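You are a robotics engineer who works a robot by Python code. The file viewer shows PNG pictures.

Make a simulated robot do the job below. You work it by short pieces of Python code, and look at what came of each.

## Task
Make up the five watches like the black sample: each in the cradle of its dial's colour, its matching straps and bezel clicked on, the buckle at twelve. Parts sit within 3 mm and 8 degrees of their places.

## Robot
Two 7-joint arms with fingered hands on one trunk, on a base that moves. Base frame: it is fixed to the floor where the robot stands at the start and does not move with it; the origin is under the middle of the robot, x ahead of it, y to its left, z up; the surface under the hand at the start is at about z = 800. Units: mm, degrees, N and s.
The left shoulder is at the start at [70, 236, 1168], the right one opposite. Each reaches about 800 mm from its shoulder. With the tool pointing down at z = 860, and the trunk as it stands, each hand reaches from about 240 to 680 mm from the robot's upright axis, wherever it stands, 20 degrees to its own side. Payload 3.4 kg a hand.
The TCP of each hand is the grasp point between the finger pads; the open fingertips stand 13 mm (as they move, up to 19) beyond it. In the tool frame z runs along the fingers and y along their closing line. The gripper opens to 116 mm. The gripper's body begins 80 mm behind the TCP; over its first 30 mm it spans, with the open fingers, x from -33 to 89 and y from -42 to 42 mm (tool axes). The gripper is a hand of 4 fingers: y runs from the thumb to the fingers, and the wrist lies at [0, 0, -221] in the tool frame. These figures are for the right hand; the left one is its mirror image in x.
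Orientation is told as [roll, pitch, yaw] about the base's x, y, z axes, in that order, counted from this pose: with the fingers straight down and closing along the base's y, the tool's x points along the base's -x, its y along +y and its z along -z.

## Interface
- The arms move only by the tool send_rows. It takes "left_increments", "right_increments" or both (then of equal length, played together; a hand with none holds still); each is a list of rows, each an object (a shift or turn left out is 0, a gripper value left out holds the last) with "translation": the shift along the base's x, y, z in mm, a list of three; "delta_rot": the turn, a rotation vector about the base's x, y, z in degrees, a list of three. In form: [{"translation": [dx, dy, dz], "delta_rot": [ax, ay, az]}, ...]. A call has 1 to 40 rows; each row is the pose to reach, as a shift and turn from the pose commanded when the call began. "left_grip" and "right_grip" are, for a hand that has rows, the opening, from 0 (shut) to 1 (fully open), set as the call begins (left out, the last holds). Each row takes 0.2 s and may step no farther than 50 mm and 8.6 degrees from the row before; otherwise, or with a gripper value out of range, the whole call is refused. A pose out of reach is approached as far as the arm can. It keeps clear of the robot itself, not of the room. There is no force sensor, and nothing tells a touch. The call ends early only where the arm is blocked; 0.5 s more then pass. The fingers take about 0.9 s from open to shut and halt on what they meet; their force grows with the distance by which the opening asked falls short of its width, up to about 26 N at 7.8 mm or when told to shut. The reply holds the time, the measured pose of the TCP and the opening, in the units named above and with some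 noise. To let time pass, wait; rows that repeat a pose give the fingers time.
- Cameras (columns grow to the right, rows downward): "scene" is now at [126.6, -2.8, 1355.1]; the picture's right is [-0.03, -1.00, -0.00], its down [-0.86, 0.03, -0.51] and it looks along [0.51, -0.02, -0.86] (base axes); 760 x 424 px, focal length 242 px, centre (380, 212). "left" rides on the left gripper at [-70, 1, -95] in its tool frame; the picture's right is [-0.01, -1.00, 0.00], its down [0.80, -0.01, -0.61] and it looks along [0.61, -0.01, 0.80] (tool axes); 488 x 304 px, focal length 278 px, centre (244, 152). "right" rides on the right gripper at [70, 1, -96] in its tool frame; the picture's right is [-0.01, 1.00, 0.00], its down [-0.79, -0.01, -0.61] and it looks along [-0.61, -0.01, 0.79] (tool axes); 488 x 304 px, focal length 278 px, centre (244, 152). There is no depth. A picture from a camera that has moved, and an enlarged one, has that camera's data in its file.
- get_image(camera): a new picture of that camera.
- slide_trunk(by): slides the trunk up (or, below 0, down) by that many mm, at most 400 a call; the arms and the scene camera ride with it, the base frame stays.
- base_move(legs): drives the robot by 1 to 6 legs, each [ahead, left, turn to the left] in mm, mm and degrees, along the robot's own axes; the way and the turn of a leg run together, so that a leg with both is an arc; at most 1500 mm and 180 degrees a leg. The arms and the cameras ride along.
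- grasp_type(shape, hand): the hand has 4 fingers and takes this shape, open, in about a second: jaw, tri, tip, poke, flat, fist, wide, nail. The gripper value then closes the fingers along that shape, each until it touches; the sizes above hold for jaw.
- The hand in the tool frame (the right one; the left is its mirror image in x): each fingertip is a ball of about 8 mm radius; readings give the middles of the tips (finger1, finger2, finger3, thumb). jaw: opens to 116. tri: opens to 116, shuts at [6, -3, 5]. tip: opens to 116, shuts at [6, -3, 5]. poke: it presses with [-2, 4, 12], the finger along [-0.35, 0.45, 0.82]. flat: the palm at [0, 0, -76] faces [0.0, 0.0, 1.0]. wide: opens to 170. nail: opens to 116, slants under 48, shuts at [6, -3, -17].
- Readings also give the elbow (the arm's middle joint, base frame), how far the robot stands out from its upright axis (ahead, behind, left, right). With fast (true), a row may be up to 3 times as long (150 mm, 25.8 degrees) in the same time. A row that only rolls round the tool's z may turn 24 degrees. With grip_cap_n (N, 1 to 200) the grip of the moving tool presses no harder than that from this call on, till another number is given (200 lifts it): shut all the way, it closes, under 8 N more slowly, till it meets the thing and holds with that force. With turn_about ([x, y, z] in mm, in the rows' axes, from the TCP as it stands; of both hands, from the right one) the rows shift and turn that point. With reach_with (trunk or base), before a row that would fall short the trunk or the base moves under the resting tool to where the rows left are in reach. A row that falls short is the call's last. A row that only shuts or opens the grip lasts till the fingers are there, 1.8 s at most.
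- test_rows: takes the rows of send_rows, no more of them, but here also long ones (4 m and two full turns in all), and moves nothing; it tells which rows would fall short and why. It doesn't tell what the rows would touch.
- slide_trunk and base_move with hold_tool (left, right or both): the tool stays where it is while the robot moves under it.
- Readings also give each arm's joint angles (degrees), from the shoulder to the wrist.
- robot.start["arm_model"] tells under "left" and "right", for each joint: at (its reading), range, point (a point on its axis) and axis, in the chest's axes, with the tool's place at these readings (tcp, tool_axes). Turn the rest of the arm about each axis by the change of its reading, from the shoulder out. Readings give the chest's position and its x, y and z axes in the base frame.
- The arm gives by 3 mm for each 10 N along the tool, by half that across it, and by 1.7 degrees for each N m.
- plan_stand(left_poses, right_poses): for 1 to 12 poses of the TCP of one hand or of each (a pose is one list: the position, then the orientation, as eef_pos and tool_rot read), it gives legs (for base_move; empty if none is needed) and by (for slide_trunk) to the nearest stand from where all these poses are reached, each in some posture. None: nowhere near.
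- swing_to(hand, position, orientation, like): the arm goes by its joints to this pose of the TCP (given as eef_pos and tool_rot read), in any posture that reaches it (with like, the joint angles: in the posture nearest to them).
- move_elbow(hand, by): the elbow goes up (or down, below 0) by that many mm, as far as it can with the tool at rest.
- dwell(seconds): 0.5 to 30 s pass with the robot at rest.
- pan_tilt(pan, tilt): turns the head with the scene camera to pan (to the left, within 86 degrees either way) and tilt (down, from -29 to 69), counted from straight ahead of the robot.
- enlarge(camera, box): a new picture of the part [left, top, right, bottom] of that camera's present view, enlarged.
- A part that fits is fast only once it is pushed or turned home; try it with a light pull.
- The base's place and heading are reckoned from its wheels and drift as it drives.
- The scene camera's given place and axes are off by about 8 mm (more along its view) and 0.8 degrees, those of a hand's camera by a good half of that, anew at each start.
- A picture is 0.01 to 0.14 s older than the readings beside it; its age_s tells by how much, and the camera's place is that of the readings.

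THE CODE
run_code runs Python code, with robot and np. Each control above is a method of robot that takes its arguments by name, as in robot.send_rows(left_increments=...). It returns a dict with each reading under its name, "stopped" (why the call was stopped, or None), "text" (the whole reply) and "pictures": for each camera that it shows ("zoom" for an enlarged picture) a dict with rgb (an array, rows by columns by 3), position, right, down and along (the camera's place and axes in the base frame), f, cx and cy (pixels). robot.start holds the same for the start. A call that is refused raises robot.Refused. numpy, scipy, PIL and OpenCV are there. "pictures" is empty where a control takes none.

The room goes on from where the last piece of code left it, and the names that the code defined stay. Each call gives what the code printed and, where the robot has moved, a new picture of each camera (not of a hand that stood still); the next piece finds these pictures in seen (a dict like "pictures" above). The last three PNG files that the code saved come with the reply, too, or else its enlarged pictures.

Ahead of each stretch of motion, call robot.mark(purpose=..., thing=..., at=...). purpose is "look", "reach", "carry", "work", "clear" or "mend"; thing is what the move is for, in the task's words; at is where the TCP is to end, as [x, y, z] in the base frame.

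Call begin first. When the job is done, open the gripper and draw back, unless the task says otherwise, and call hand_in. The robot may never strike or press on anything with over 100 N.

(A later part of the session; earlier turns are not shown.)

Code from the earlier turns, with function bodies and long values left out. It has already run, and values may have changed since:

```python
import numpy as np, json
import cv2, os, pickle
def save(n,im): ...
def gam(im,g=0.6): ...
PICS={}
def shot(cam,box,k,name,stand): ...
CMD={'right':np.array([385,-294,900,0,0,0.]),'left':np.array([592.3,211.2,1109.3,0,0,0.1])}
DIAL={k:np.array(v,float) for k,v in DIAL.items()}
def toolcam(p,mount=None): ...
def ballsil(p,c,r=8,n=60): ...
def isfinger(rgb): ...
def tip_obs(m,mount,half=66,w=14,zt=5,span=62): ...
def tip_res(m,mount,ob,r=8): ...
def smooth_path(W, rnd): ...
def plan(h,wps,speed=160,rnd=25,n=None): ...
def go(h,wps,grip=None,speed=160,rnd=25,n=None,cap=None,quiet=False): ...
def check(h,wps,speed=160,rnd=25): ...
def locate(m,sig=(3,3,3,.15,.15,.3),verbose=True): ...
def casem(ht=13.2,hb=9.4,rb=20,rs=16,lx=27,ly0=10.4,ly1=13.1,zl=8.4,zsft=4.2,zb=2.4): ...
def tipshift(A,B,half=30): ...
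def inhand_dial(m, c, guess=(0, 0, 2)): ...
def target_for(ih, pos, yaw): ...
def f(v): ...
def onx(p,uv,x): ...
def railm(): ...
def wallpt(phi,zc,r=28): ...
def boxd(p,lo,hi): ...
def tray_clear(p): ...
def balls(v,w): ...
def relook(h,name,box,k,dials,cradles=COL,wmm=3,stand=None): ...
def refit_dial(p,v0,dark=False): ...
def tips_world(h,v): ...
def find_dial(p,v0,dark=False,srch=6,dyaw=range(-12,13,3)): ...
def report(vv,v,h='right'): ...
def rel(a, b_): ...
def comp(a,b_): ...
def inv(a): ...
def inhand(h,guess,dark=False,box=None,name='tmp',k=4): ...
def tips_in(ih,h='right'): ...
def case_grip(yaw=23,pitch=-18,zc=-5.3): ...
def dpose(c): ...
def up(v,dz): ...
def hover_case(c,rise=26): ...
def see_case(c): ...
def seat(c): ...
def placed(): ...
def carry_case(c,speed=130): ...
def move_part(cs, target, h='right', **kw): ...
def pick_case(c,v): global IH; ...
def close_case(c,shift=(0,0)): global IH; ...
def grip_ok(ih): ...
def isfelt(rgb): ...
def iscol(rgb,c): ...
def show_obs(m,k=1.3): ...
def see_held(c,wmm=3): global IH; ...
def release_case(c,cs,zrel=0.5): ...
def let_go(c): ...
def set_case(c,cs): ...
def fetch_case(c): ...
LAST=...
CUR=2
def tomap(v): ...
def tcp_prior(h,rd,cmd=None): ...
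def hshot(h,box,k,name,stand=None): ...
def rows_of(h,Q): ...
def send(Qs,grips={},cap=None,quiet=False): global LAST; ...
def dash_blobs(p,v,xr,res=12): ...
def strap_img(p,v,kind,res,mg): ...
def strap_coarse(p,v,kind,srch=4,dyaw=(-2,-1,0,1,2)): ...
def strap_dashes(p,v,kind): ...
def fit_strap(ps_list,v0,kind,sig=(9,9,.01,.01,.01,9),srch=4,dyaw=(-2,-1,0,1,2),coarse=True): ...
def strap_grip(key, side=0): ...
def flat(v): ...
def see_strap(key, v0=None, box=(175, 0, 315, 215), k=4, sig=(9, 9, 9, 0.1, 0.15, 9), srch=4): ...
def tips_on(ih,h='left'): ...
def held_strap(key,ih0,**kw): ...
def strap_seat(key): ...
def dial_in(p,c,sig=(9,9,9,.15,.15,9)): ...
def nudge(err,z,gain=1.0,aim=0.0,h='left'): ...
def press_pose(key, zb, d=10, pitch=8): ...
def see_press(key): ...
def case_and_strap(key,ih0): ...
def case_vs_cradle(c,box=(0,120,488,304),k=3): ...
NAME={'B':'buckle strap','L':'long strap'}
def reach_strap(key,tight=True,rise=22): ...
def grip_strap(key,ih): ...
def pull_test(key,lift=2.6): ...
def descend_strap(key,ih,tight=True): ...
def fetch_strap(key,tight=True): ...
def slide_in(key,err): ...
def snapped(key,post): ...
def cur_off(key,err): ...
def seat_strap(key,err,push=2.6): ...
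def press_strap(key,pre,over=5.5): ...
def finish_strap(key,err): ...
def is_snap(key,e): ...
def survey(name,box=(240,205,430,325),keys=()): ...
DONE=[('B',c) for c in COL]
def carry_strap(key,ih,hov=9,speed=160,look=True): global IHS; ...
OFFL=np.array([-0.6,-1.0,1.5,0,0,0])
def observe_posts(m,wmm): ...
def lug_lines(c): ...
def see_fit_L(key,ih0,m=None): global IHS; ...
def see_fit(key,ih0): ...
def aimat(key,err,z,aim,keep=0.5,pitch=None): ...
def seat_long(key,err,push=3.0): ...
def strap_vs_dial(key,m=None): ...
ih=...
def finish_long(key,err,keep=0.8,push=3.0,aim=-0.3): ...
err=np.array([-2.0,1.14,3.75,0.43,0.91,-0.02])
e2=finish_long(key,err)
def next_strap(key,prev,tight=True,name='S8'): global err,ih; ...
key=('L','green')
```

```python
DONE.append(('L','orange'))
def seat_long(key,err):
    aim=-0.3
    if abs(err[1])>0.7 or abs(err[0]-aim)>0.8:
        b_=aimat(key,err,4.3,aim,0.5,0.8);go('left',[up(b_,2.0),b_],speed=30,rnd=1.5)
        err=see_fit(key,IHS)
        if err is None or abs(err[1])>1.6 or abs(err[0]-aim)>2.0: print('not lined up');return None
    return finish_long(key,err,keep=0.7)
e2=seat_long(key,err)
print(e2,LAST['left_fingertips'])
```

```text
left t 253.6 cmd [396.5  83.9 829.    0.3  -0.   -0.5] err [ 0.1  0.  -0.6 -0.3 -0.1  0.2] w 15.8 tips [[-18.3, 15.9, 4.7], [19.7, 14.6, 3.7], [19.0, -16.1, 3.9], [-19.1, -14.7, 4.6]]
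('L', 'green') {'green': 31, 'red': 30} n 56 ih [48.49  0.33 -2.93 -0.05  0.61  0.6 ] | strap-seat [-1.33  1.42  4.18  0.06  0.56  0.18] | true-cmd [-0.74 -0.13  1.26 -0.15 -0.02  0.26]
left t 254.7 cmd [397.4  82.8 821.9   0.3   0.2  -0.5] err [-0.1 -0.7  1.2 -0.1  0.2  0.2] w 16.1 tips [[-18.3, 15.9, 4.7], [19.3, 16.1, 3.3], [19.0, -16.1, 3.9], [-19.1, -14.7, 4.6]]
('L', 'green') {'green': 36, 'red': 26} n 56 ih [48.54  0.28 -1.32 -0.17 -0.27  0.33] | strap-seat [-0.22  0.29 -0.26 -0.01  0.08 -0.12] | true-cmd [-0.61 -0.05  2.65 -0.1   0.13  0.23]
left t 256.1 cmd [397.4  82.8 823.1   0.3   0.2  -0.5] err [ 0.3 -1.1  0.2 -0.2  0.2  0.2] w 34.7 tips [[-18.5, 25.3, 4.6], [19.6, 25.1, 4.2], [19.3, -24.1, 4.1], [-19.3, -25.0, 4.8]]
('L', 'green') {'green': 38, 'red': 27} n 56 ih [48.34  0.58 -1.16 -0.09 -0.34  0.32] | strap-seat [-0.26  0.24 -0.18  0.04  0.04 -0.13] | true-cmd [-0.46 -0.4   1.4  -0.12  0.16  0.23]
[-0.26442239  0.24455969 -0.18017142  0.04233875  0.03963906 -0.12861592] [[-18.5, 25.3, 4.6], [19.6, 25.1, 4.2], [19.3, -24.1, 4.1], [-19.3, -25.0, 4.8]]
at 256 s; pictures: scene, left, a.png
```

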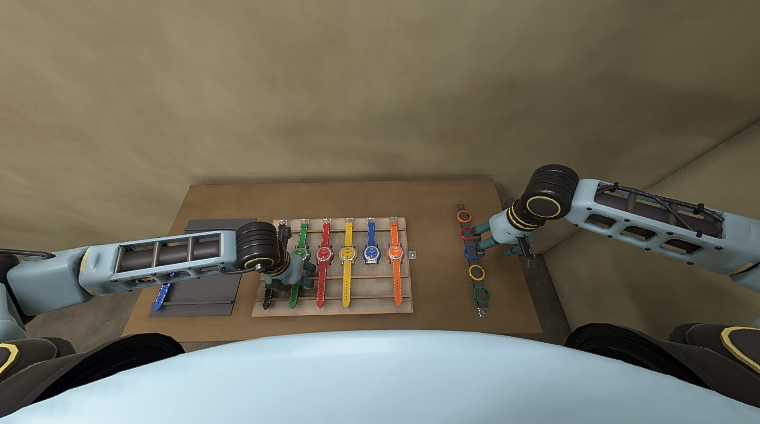

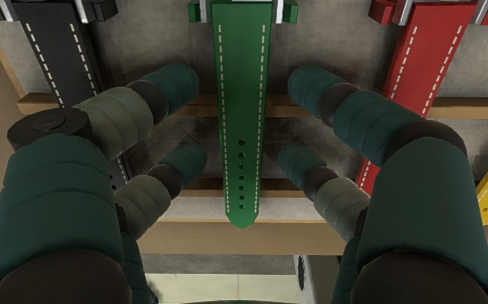

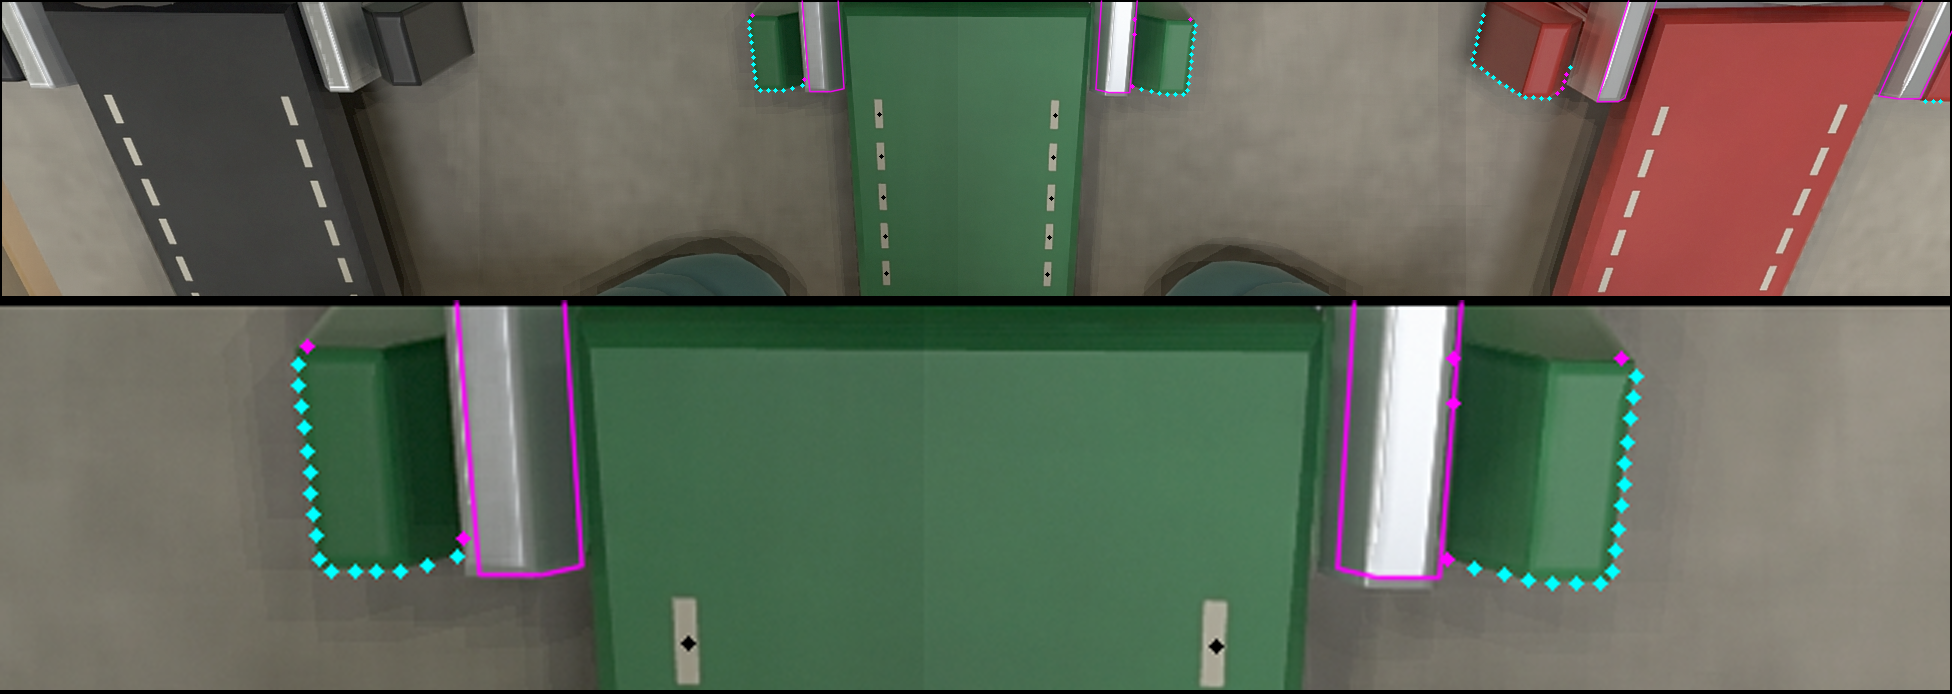

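```python
key=('L','blue')
next_strap(key,('L','green'),tight=False,name='S9')
```

```text
left t 259.5 cmd [401.5 415.  831.8   0.    0.   -0.2] err [-0.6 -0.8  1.6  0.   0.1 -0.1] w 23.7 tips [[-19.4, 20.7, 5.2], [19.1, 19.0, 5.5], [19.4, -19.4, 4.9], [-19.3, -20.7, 4.5]]
('L', 'blue') n 56 res 0.05 in hand [ 47.2   -0.65 -17.66  -0.03  -0.18   0.09]
({'black': 10}, {'green': 19, 'red': 37, 'yellow': 38, 'blue': 37, 'orange': 36})
S9 [-0.26 -0.05 -0.08  0.03 -0.01  0.01] 0.2
black case - seat [ 0.04 -0.01  0.  ] 10 0.1 | B [ 0.01 -0.02  0.  ] 30 | L [0.05 0.03 0.01] 56 
green case - seat [ 0.29  0.31 -0.16] 10 0.07 | B [ 0.01 -0.02  0.13] 30 | L [0.06 0.04 0.42] 56 
red case - seat [ 0.45 -0.01  1.06] 10 0.11 | B [ 0.01  0.   -0.61] 30 | L [0.06 0.01 0.15] 56 
yellow case - seat [ 0.02 -0.28  0.46] 10 0.08 | B [-0.    0.02 -0.15] 30 | L [0.05 0.   0.02] 56 
blue case - seat [-0.05  0.12  0.65] 10 0.07 | B [ 0.    0.02 -0.47] 30 
orange case - seat [ 0.44 -0.46 -0.15] 10 0.1 | B [ 0.   -0.06  0.93] 30 | L [ 0.04 -0.02 -0.14] 56 
[-1.2 -0.6 -1.1 -0.  -0.2  0.1]
left t 260.7 cmd [400.3 414.3 816.5   0.    0.   -0.2] err [ 0.4 -0.7 -0.   0.   0.  -0.1] w 23.6 tips [[-19.4, 20.7, 5.2], [19.1, 19.0, 5.5], [19.4, -19.4, 4.9], [-17.6, -20.2, 5.0]]
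('L', 'blue') n 56 res 0.07 in hand [48.49 -0.15 -2.45  0.07  0.04  0.08]
[(-29.1, 20.9, -2.8), (-67.6, 19.2, -3.1), (-67.9, -19.2, -2.5), (-30.9, -20.0, -2.6)]
left t 261.5 cmd [400.3 414.3 816.5   0.    0.   -0.2] err [ 0.5  2.1  0.9  0.2 -0.1  0.2] w 17.6 tips [[-19.7, 19.8, 5.3], [19.2, 19.2, 4.6], [19.5, -13.2, 3.2], [-18.5, -14.4, 4.1]]
('L', 'blue') n 56 res 0.08 in hand [48.28  1.78 -2.05 -0.76  0.23 -0.77]
[(-28.8, 17.7, -3.1), (-67.7, 16.6, -2.6), (-67.6, -15.9, -1.6), (-29.6, -16.5, -2.4)]
left t 266.8 cmd [ 397.  -111.4  832.5    0.8   -0.2    1.3] err [ 1.5 -2.2  0.1 -0.1  0.  -0.1] w 19.3 tips [[-18.6, 17.1, 4.5], [19.7, 18.3, 4.0], [19.2, -14.0, 3.6], [-18.3, -15.4, 3.7]]
('L', 'blue') {'yellow': 24, 'blue': 32, 'orange': 40} n 56 ih [48.44  0.25 -2.   -0.22  0.53 -1.34] | strap-seat [ 1.24 -1.39  8.77  0.52  0.36 -0.58] | true-cmd [ 0.46 -0.83  1.29 -0.02  0.05 -0.01]
at 267 s; pictures: scene, left, b.png, a.png
```

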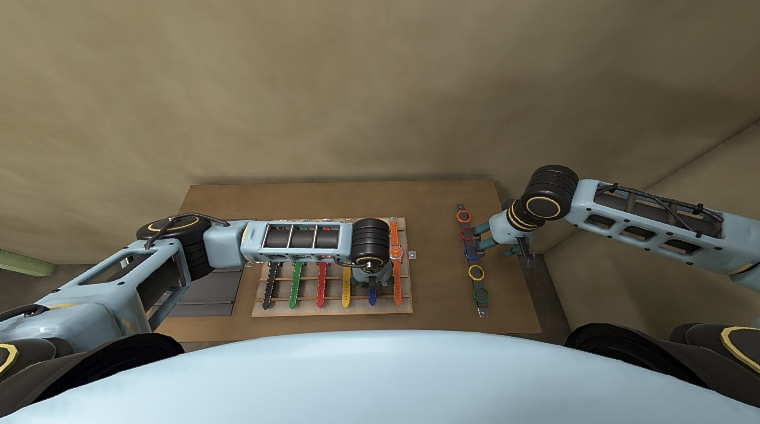

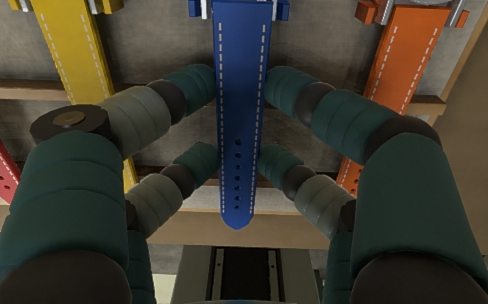

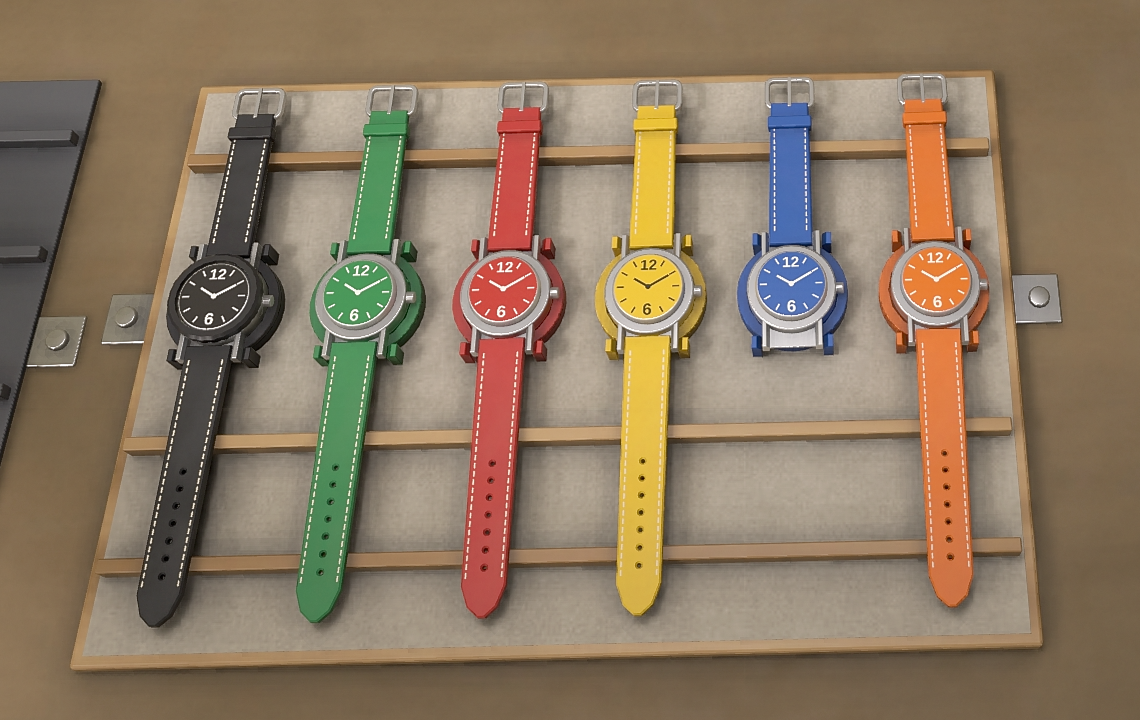

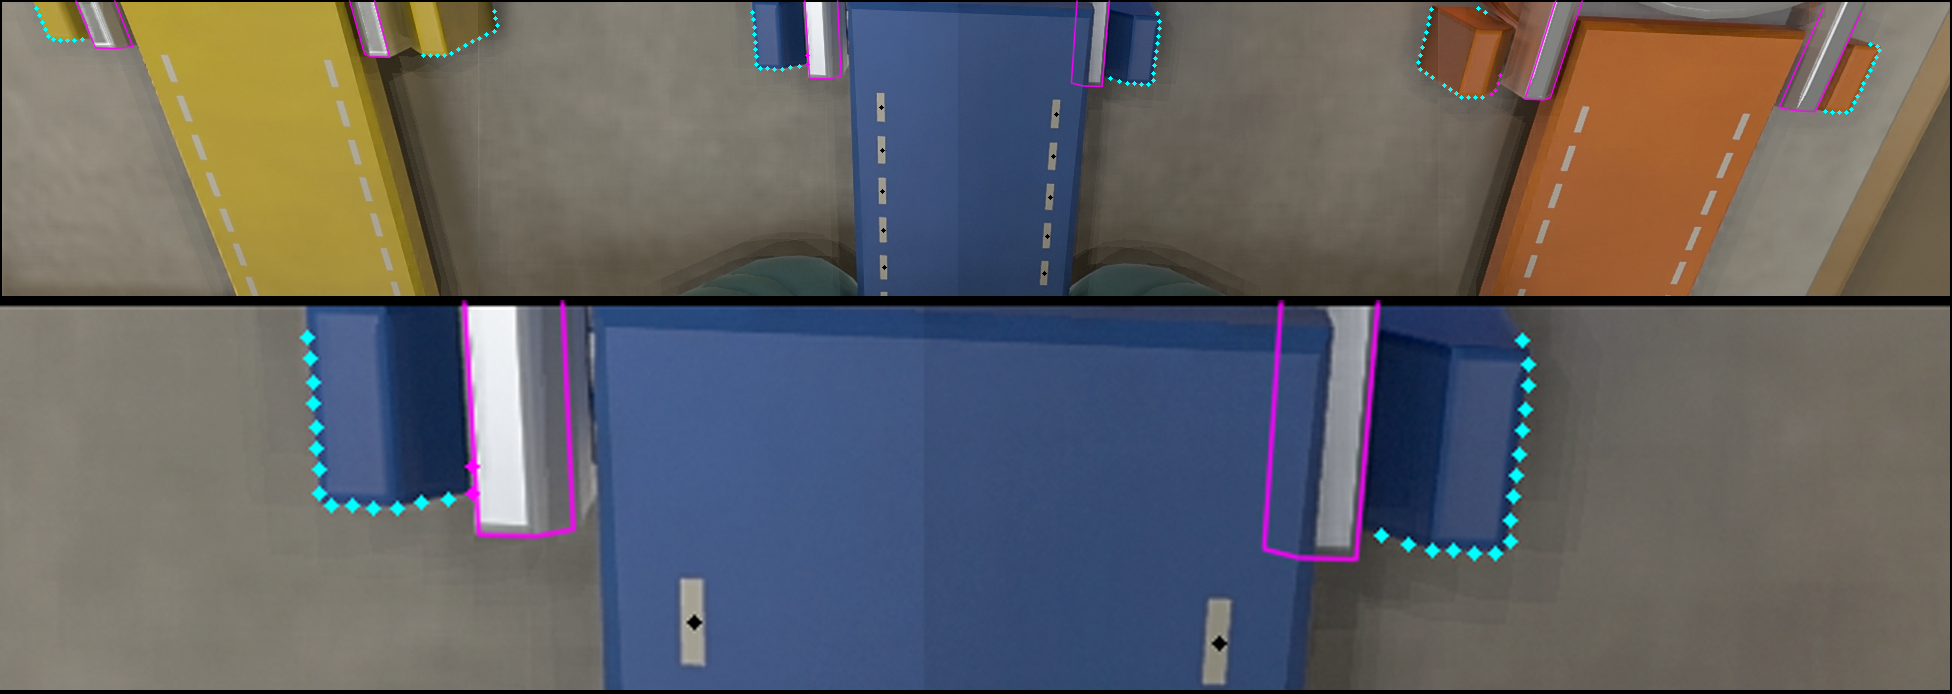

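```python
DONE.append(('L','green'))
b_=aimat(key,err,4.3,-0.1,0.0,0.8);b_[1]-=0.4
go('left',[up(b_,2.0),b_],speed=30,rnd=1.5)
err=see_fit(key,IHS)
e2=None
if err is not None and abs(err[1])<1.6 and abs(err[0]+0.3)<2.0: e2=finish_long(key,err,keep=0.7)
print(e2,LAST['left_fingertips'])
```

```text
left t 267.9 cmd [ 396.5 -110.1  828.     0.8    0.2    1.3] err [ 0.3 -2.3 -0.1 -0.1 -0.   0.1] w 19.4 tips [[-19.5, 17.9, 3.8], [19.7, 18.3, 4.0], [19.3, -13.1, 2.3], [-18.3, -15.4, 3.7]]
('L', 'blue') {'yellow': 16, 'blue': 34, 'orange': 38} n 56 ih [48.45  0.39 -1.98 -1.17  0.62 -1.66] | strap-seat [-0.51 -0.48  2.49 -0.46  0.92 -0.88] | true-cmd [-0.8  -1.34 -0.11 -0.05  0.07  0.  ]
left t 268.8 cmd [ 396.6 -110.5  821.9    0.8    0.1    2.2] err [ 0.  -1.9  1.3  0.1  0.3 -0.1] w 19.6 tips [[-18.9, 17.3, 3.9], [19.7, 18.3, 4.0], [19.3, -13.1, 2.3], [-18.3, -15.4, 3.7]]
('L', 'blue') {'yellow': 13, 'blue': 36, 'orange': 36} n 56 ih [48.37  0.26 -0.94 -0.85 -0.25 -1.79] | strap-seat [-0.66 -0.06 -0.37 -0.04  0.1  -0.19] | true-cmd [-0.96 -1.14  2.17  0.06  0.25 -0.04]
left t 270.5 cmd [ 396.6 -110.5  823.1    0.8    0.1    2.2] err [-0.2 -2.3 -0.8  0.1  0.3 -0.1] w 34.3 tips [[-18.6, 26.4, 4.0], [19.1, 23.2, 3.7], [18.8, -23.5, 2.9], [-17.4, -25.3, 5.1]]
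('L', 'blue') {'yellow': 11, 'blue': 36, 'orange': 35} n 56 ih [48.35  0.89 -1.   -0.8  -0.28 -1.81] | strap-seat [-0.68 -0.25 -0.34 -0.02  0.06 -0.21] | true-cmd [-0.95 -1.95  1.02  0.03  0.23 -0.05]
[-0.67762435 -0.25344317 -0.344594   -0.01929833  0.05809837 -0.21458816] [[-18.6, 26.4, 4.0], [19.1, 23.2, 3.7], [18.8, -23.5, 2.9], [-17.4, -25.3, 5.1]]
at 270 s; pictures: scene, left, a.png
```

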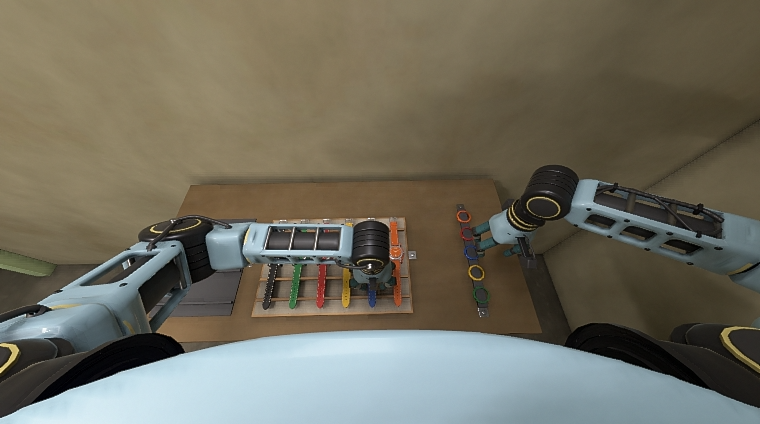

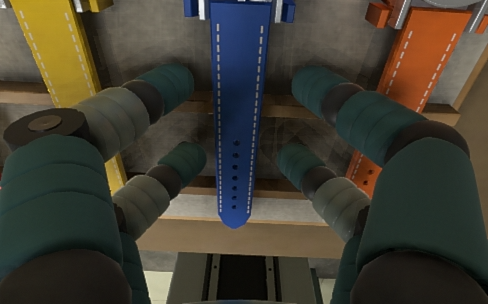

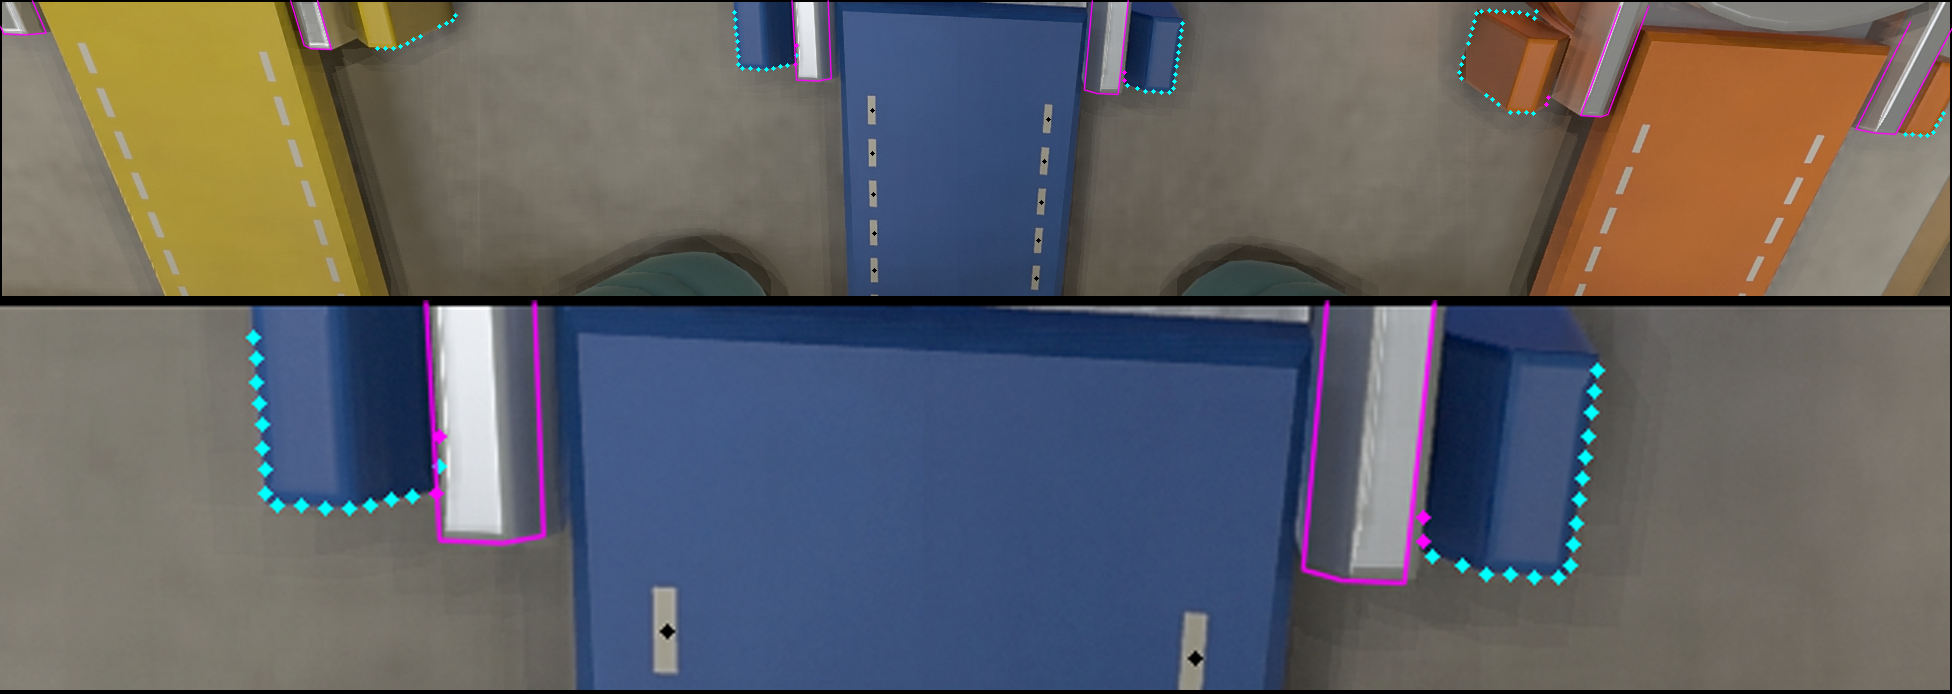

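```python
Pp=press_pose(key,10);print(Pp, strap_seat(key))
print({k_:(v_-DIAL['blue'][:3]).round(1) for k_,v_ in balls(Pp,0).items()})
```

```text
[ 416.48830875 -109.728354    840.79384329    0.            8.            0.51621337] [ 444.6063953  -109.47501379  823.19821403    0.            0.            0.51621337]
{(1, 1): array([-31.3,   7.7,   5.1]), (1, -1): array([-31.1,  -8.3,   5.1]), (-1, 1): array([-68.9,   7.4,  10.4]), (-1, -1): array([-68.8,  -8.6,  10.4])}
at 270 s; pictures: none, as the robot has not moved
```

```python
pre=e2
off=np.r_[cur_off(key,pre)[:2]*0.5+OFFL[:2]*0.5,1.0,0,0,0]
Pp=press_pose(key,10)-off;print(off,Pp)
robot.mark(purpose='work',thing='blue long strap, press home',at=[float(x) for x in Pp[:3]])
go('left',[up(CMD['left'],14),up(Pp,4)],speed=80,rnd=7)
Q=np.array([up(Pp,z) for z in(4,4,3.5,1.5,-1,-3.5,-5.5,-5.5)]);send({'left':Q},{'left':0},cap=10)
try: see_press(key)
except Exception as ex: print(ex)
print(LAST['left_eef_pos'],LAST['left_tool_rot'])
```

```text
[-0.77481151 -1.47721301  1.          0.          0.          0.        ] [ 417.26312026 -108.25114099  839.79384329    0.            8.            0.51621337]
left t 272.5 cmd [ 417.3 -108.3  843.8    0.     8.     0.5] err [ 0.3 -3.2 -0.2 -0.1  0.2  0.1] w 33.5 tips [[-19.2, 25.1, 4.3], [18.0, 25.3, 5.2], [19.3, -24.3, 5.2], [-17.4, -25.3, 5.1]]
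left t 275.2 cmd [ 417.3 -108.3  834.3    0.     8.     0.5] err [ 1.8 -2.3  3.6  0.1 -0.2  0.2] w 0.0 tips [[-18.4, 5.9, 4.1], [19.3, 4.6, 4.0], [19.3, -6.3, 4.1], [-18.2, -4.3, 4.2]]
no dial
[419.3, -107.9, 837.9] [0.1, 7.8, 0.9]
at 275 s; pictures: scene, left, a.png
```

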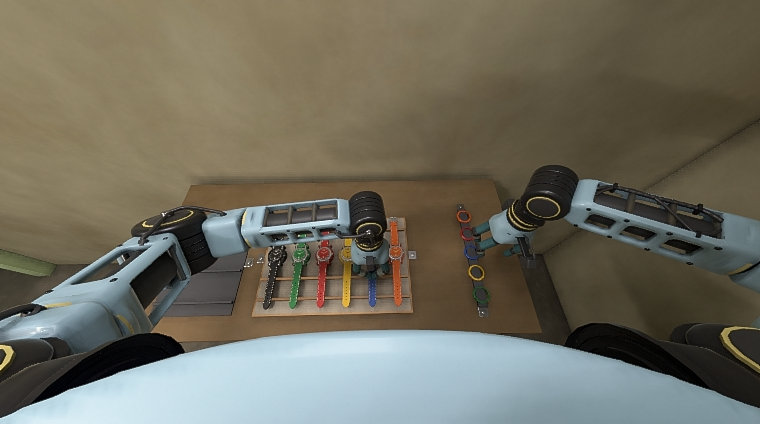

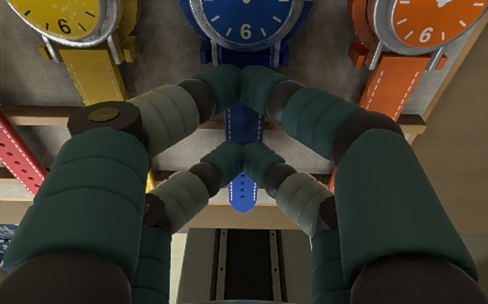

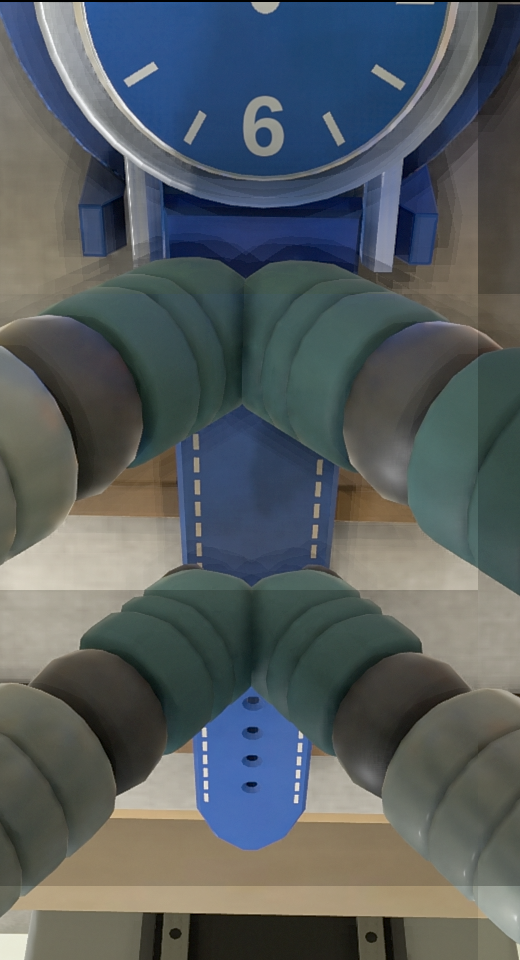

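```python
Pk=np.array([420,250,900,0,0,0.])
wp=[up(CMD['left'],28),np.r_[CMD['left'][0],-40,890,0,4,0],Pk]
print(check('left',wp,speed=180,rnd=25))
robot.mark(purpose='clear',thing='blue long strap',at=[420.,250.,900.])
go('left',[up(CMD['left'],7)],n=2)
go('left',[up(CMD['left'],20),np.r_[CMD['left'][0],-40,890,0,4,0],Pk],grip=45,speed=190,rnd=25)
m=survey('S10',keys=DONE+[('L','blue')]);save('b.png',gam(m['rgb'],0.8))
```

```text
every row is in reach
left fingertips at the last pose, as now bent (base frame): [[438.0, 257.0, 896.0], [400.0, 256.0, 896.0], [400.0, 245.0, 896.0], [437.0, 247.0, 896.0]]
left t 276.1 cmd [ 417.3 -108.3  841.3    0.     8.     0.5] err [-0.1 -2.7  0.6  0.1  0.3  0. ] w 0.0 tips [[-19.3, 7.1, 4.2], [19.3, 4.6, 4.0], [19.3, -6.3, 4.1], [-18.2, -4.3, 4.2]]
left t 279.4 cmd [420. 250. 900.   0.   0.   0.] err [-0.2  1.6 -1.2  0.2  0.2 -0.2] w 44.3 tips [[-19.3, 29.3, 5.5], [19.4, 30.9, 5.7], [18.6, -29.7, 5.0], [-18.4, -30.1, 5.4]]
({'black': 10}, {'green': 17, 'red': 34, 'yellow': 38, 'blue': 33, 'orange': 37})
S10 [-0.3   0.02  0.01  0.03 -0.    0.01] 0.16
black case - seat [ 0.03 -0.02 -0.03] 10 0.09 | B [-0.01 -0.    0.05] 30 | L [0.06 0.02 0.04] 56 
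green case - seat [ 0.29  0.29 -0.2 ] 10 0.08 | B [-0.01  0.04  0.14] 30 | L [0.06 0.05 0.45] 56 
red case - seat [ 0.43 -0.05  1.03] 10 0.09 | B [-0.    0.05 -0.59] 30 | L [0.05 0.05 0.18] 56 
yellow case - seat [-0.01 -0.29  0.51] 10 0.11 | B [-0.01  0.02 -0.22] 30 | L [ 0.04  0.03 -0.04] 56 
blue case - seat [-0.1  -0.1   0.99] 10 0.08 | B [-0.02  0.03 -0.46] 30 | L [ 0.02 -0.02 -0.56] 56 
orange case - seat [ 0.4  -0.49 -0.2 ] 10 0.1 | B [ 0.01 -0.01  1.  ] 30 | L [ 0.05 -0.01 -0.1 ] 56
at 279 s; pictures: scene, left, b.png
```

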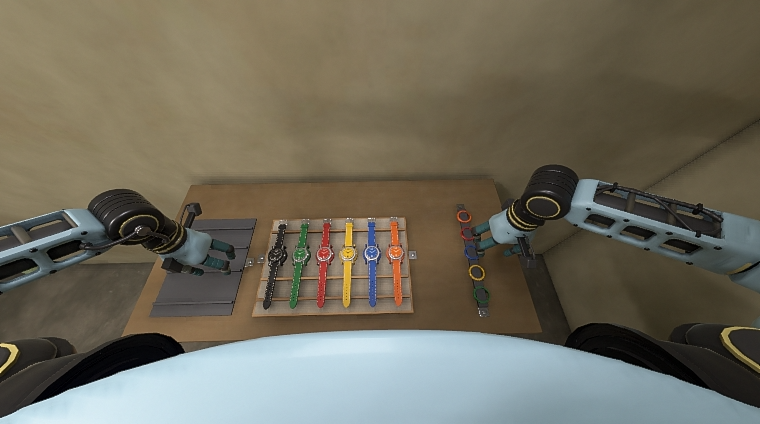

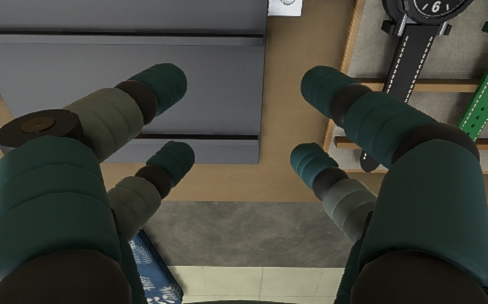

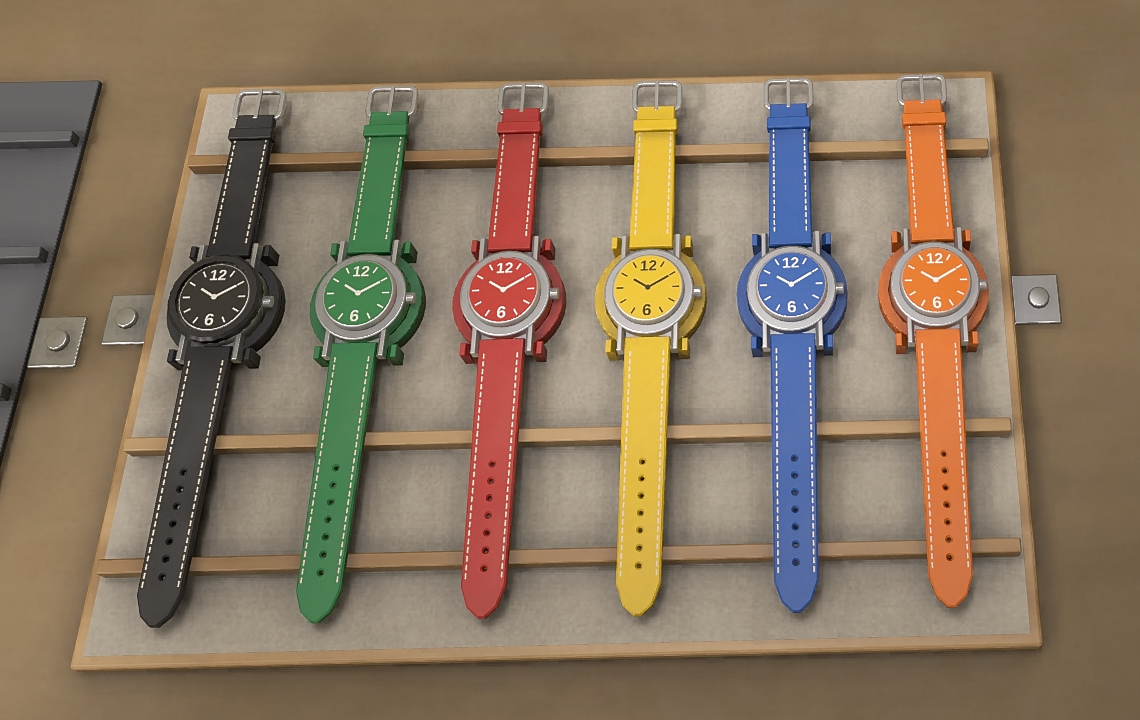

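```python
DONE.append(('L','blue'))
mS=shot('scene',[445,195,505,325],6,'SB',CUR);mS['noise']=PICS['S10']['noise']
mR=hshot('right',[150,0,340,200],4,'RB')
save('a.png',cv2.resize(gam(mS['rgb'],0.75),None,fx=1.5,fy=1.5,interpolation=cv2.INTER_CUBIC))
save('b.png',gam(mR['rgb'],0.75))
r_=robot.get_image(camera='right');save('c.png',r_['pictures']['right']['rgb'])
print(LAST['text'])
```

```text
t: 279.4
left_eef_pos: [419.0, 254.2, 898.8]
left_tool_rot: [0.2, 0.2, 0.0]
left_width: 44.3
left_shape: jaw
left_fingertips: [[-19.3, 29.3, 5.5], [19.4, 30.9, 5.7], [18.6, -29.7, 5.0], [-18.4, -30.1, 5.4]]
left_joint angles: [48.4, 98.0, -78.0, 129.6, -105.5, 64.4, -54.2]
left_elbow: [184.2, 385.7, 1259.7]
right_eef_pos: [449.7, -399.8, 901.1]
right_tool_rot: [0.1, -0.2, 0.0]
right_width: 44.8
right_shape: jaw
right_fingertips: [[19.3, 30.2, 5.3], [-19.1, 31.1, 4.5], [-18.6, -29.9, 5.4], [17.1, -30.8, 4.3]]
right_joint angles: [47.2, 78.1, -72.2, 130.9, 67.5, -77.2, -36.0]
right_elbow: [253.7, -622.1, 1197.2]
left joints allow a turn about the tool's z of: [110.0, -220.0]
trunk travel left (down, up): [-756.0, 184.0]
robot x, y, heading: [116.9, -121.4, -0.1]
stands out: [398.0, 263.0, 576.0, 565.0]
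chest position: [118.3, -123.3, 1247.8]
chest axes: [[1.0, 0.0008, -0.0014], [-0.0008, 1.0, -0.0003], [0.0014, 0.0003, 1.0]]
head pan, tilt: [-1.8, 59.1]
at 279 s; pictures: a.png, b.png, c.png
```

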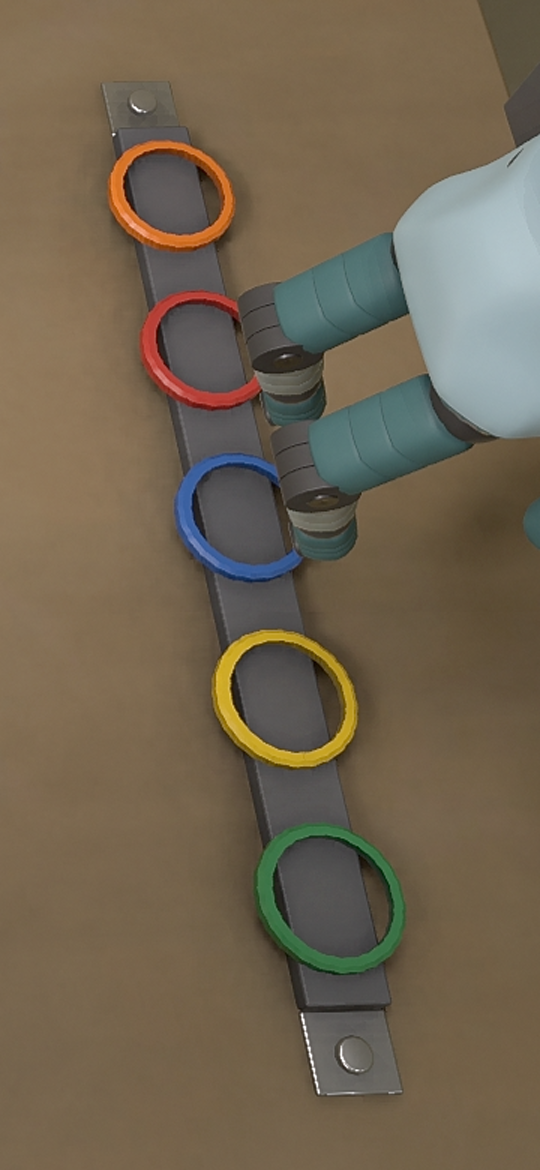

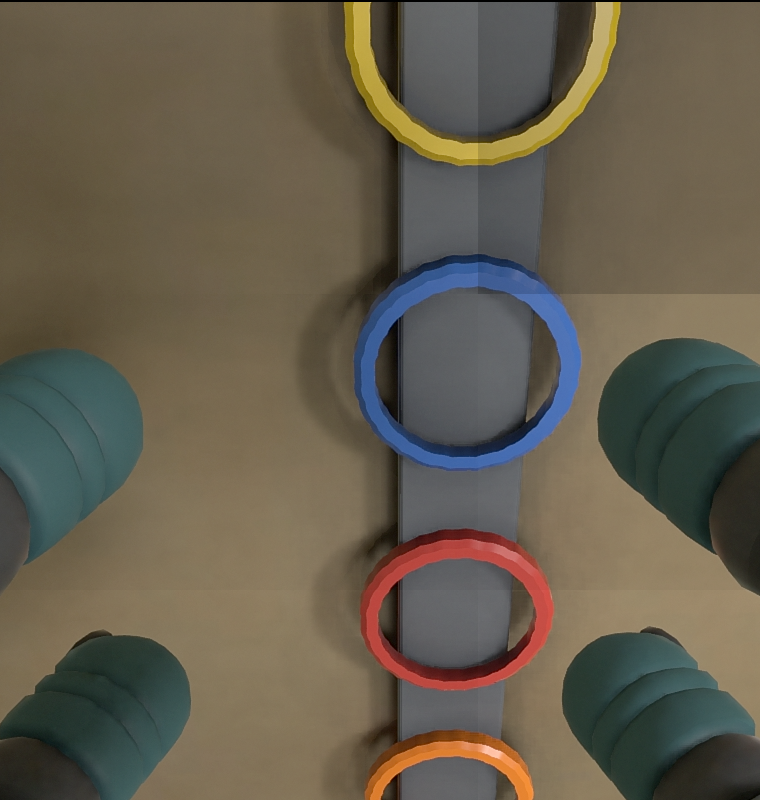

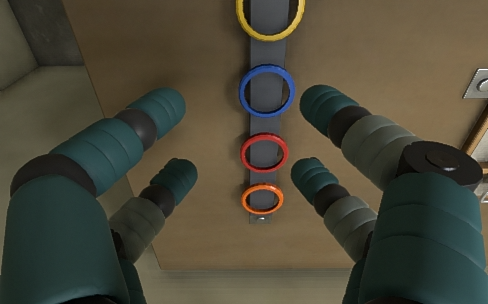

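```python
mR6=hshot('right',[230,0,312,222],6,'RB6')
im=gam(mR6['rgb'],0.7)
save('a.png',cv2.resize(im[350:740],None,fx=3,fy=3,interpolation=cv2.INTER_CUBIC))
mK=shot('scene',[258,240,316,272],6,'SK',CUR);mK['noise']=PICS['S10']['noise']
save('b.png',cv2.resize(gam(mK['rgb'],0.55),None,fx=4,fy=4,interpolation=cv2.INTER_CUBIC))
print(list(PICS.keys()))
```

```text
['S1', 'R1', 'L1', 'S0', 'Lf', 'Rf', 'R2', 'L2', 'S2', 'Rfull', 'Lfull', 'R3', 'R3z', 'FREF', 'F2', 'R4', 'R5', 'R6', 'S3', 'L3', 'R7', 'R8', 'R9', 'R10', 'tmp', 'R11', 'R12', 'R13', 'Cyellow', 'Hyellow', 'Pyellow', 'Cgreen', 'Hgreen', 'Pgreen', 'Corange', 'Horange', 'Porange', 'Cblue', 'Hblue', 'Pblue', 'La', 'S4', 'Lb', 'T', 'LT', 'F', 'x', 'W', 'S5', 'LL', 'LS', 'S6', 'LD', 'S7', 'S8', 'S9', 'S10', 'SB', 'RB', 'RB6', 'SK']
at 279 s; pictures: a.png, b.png
```

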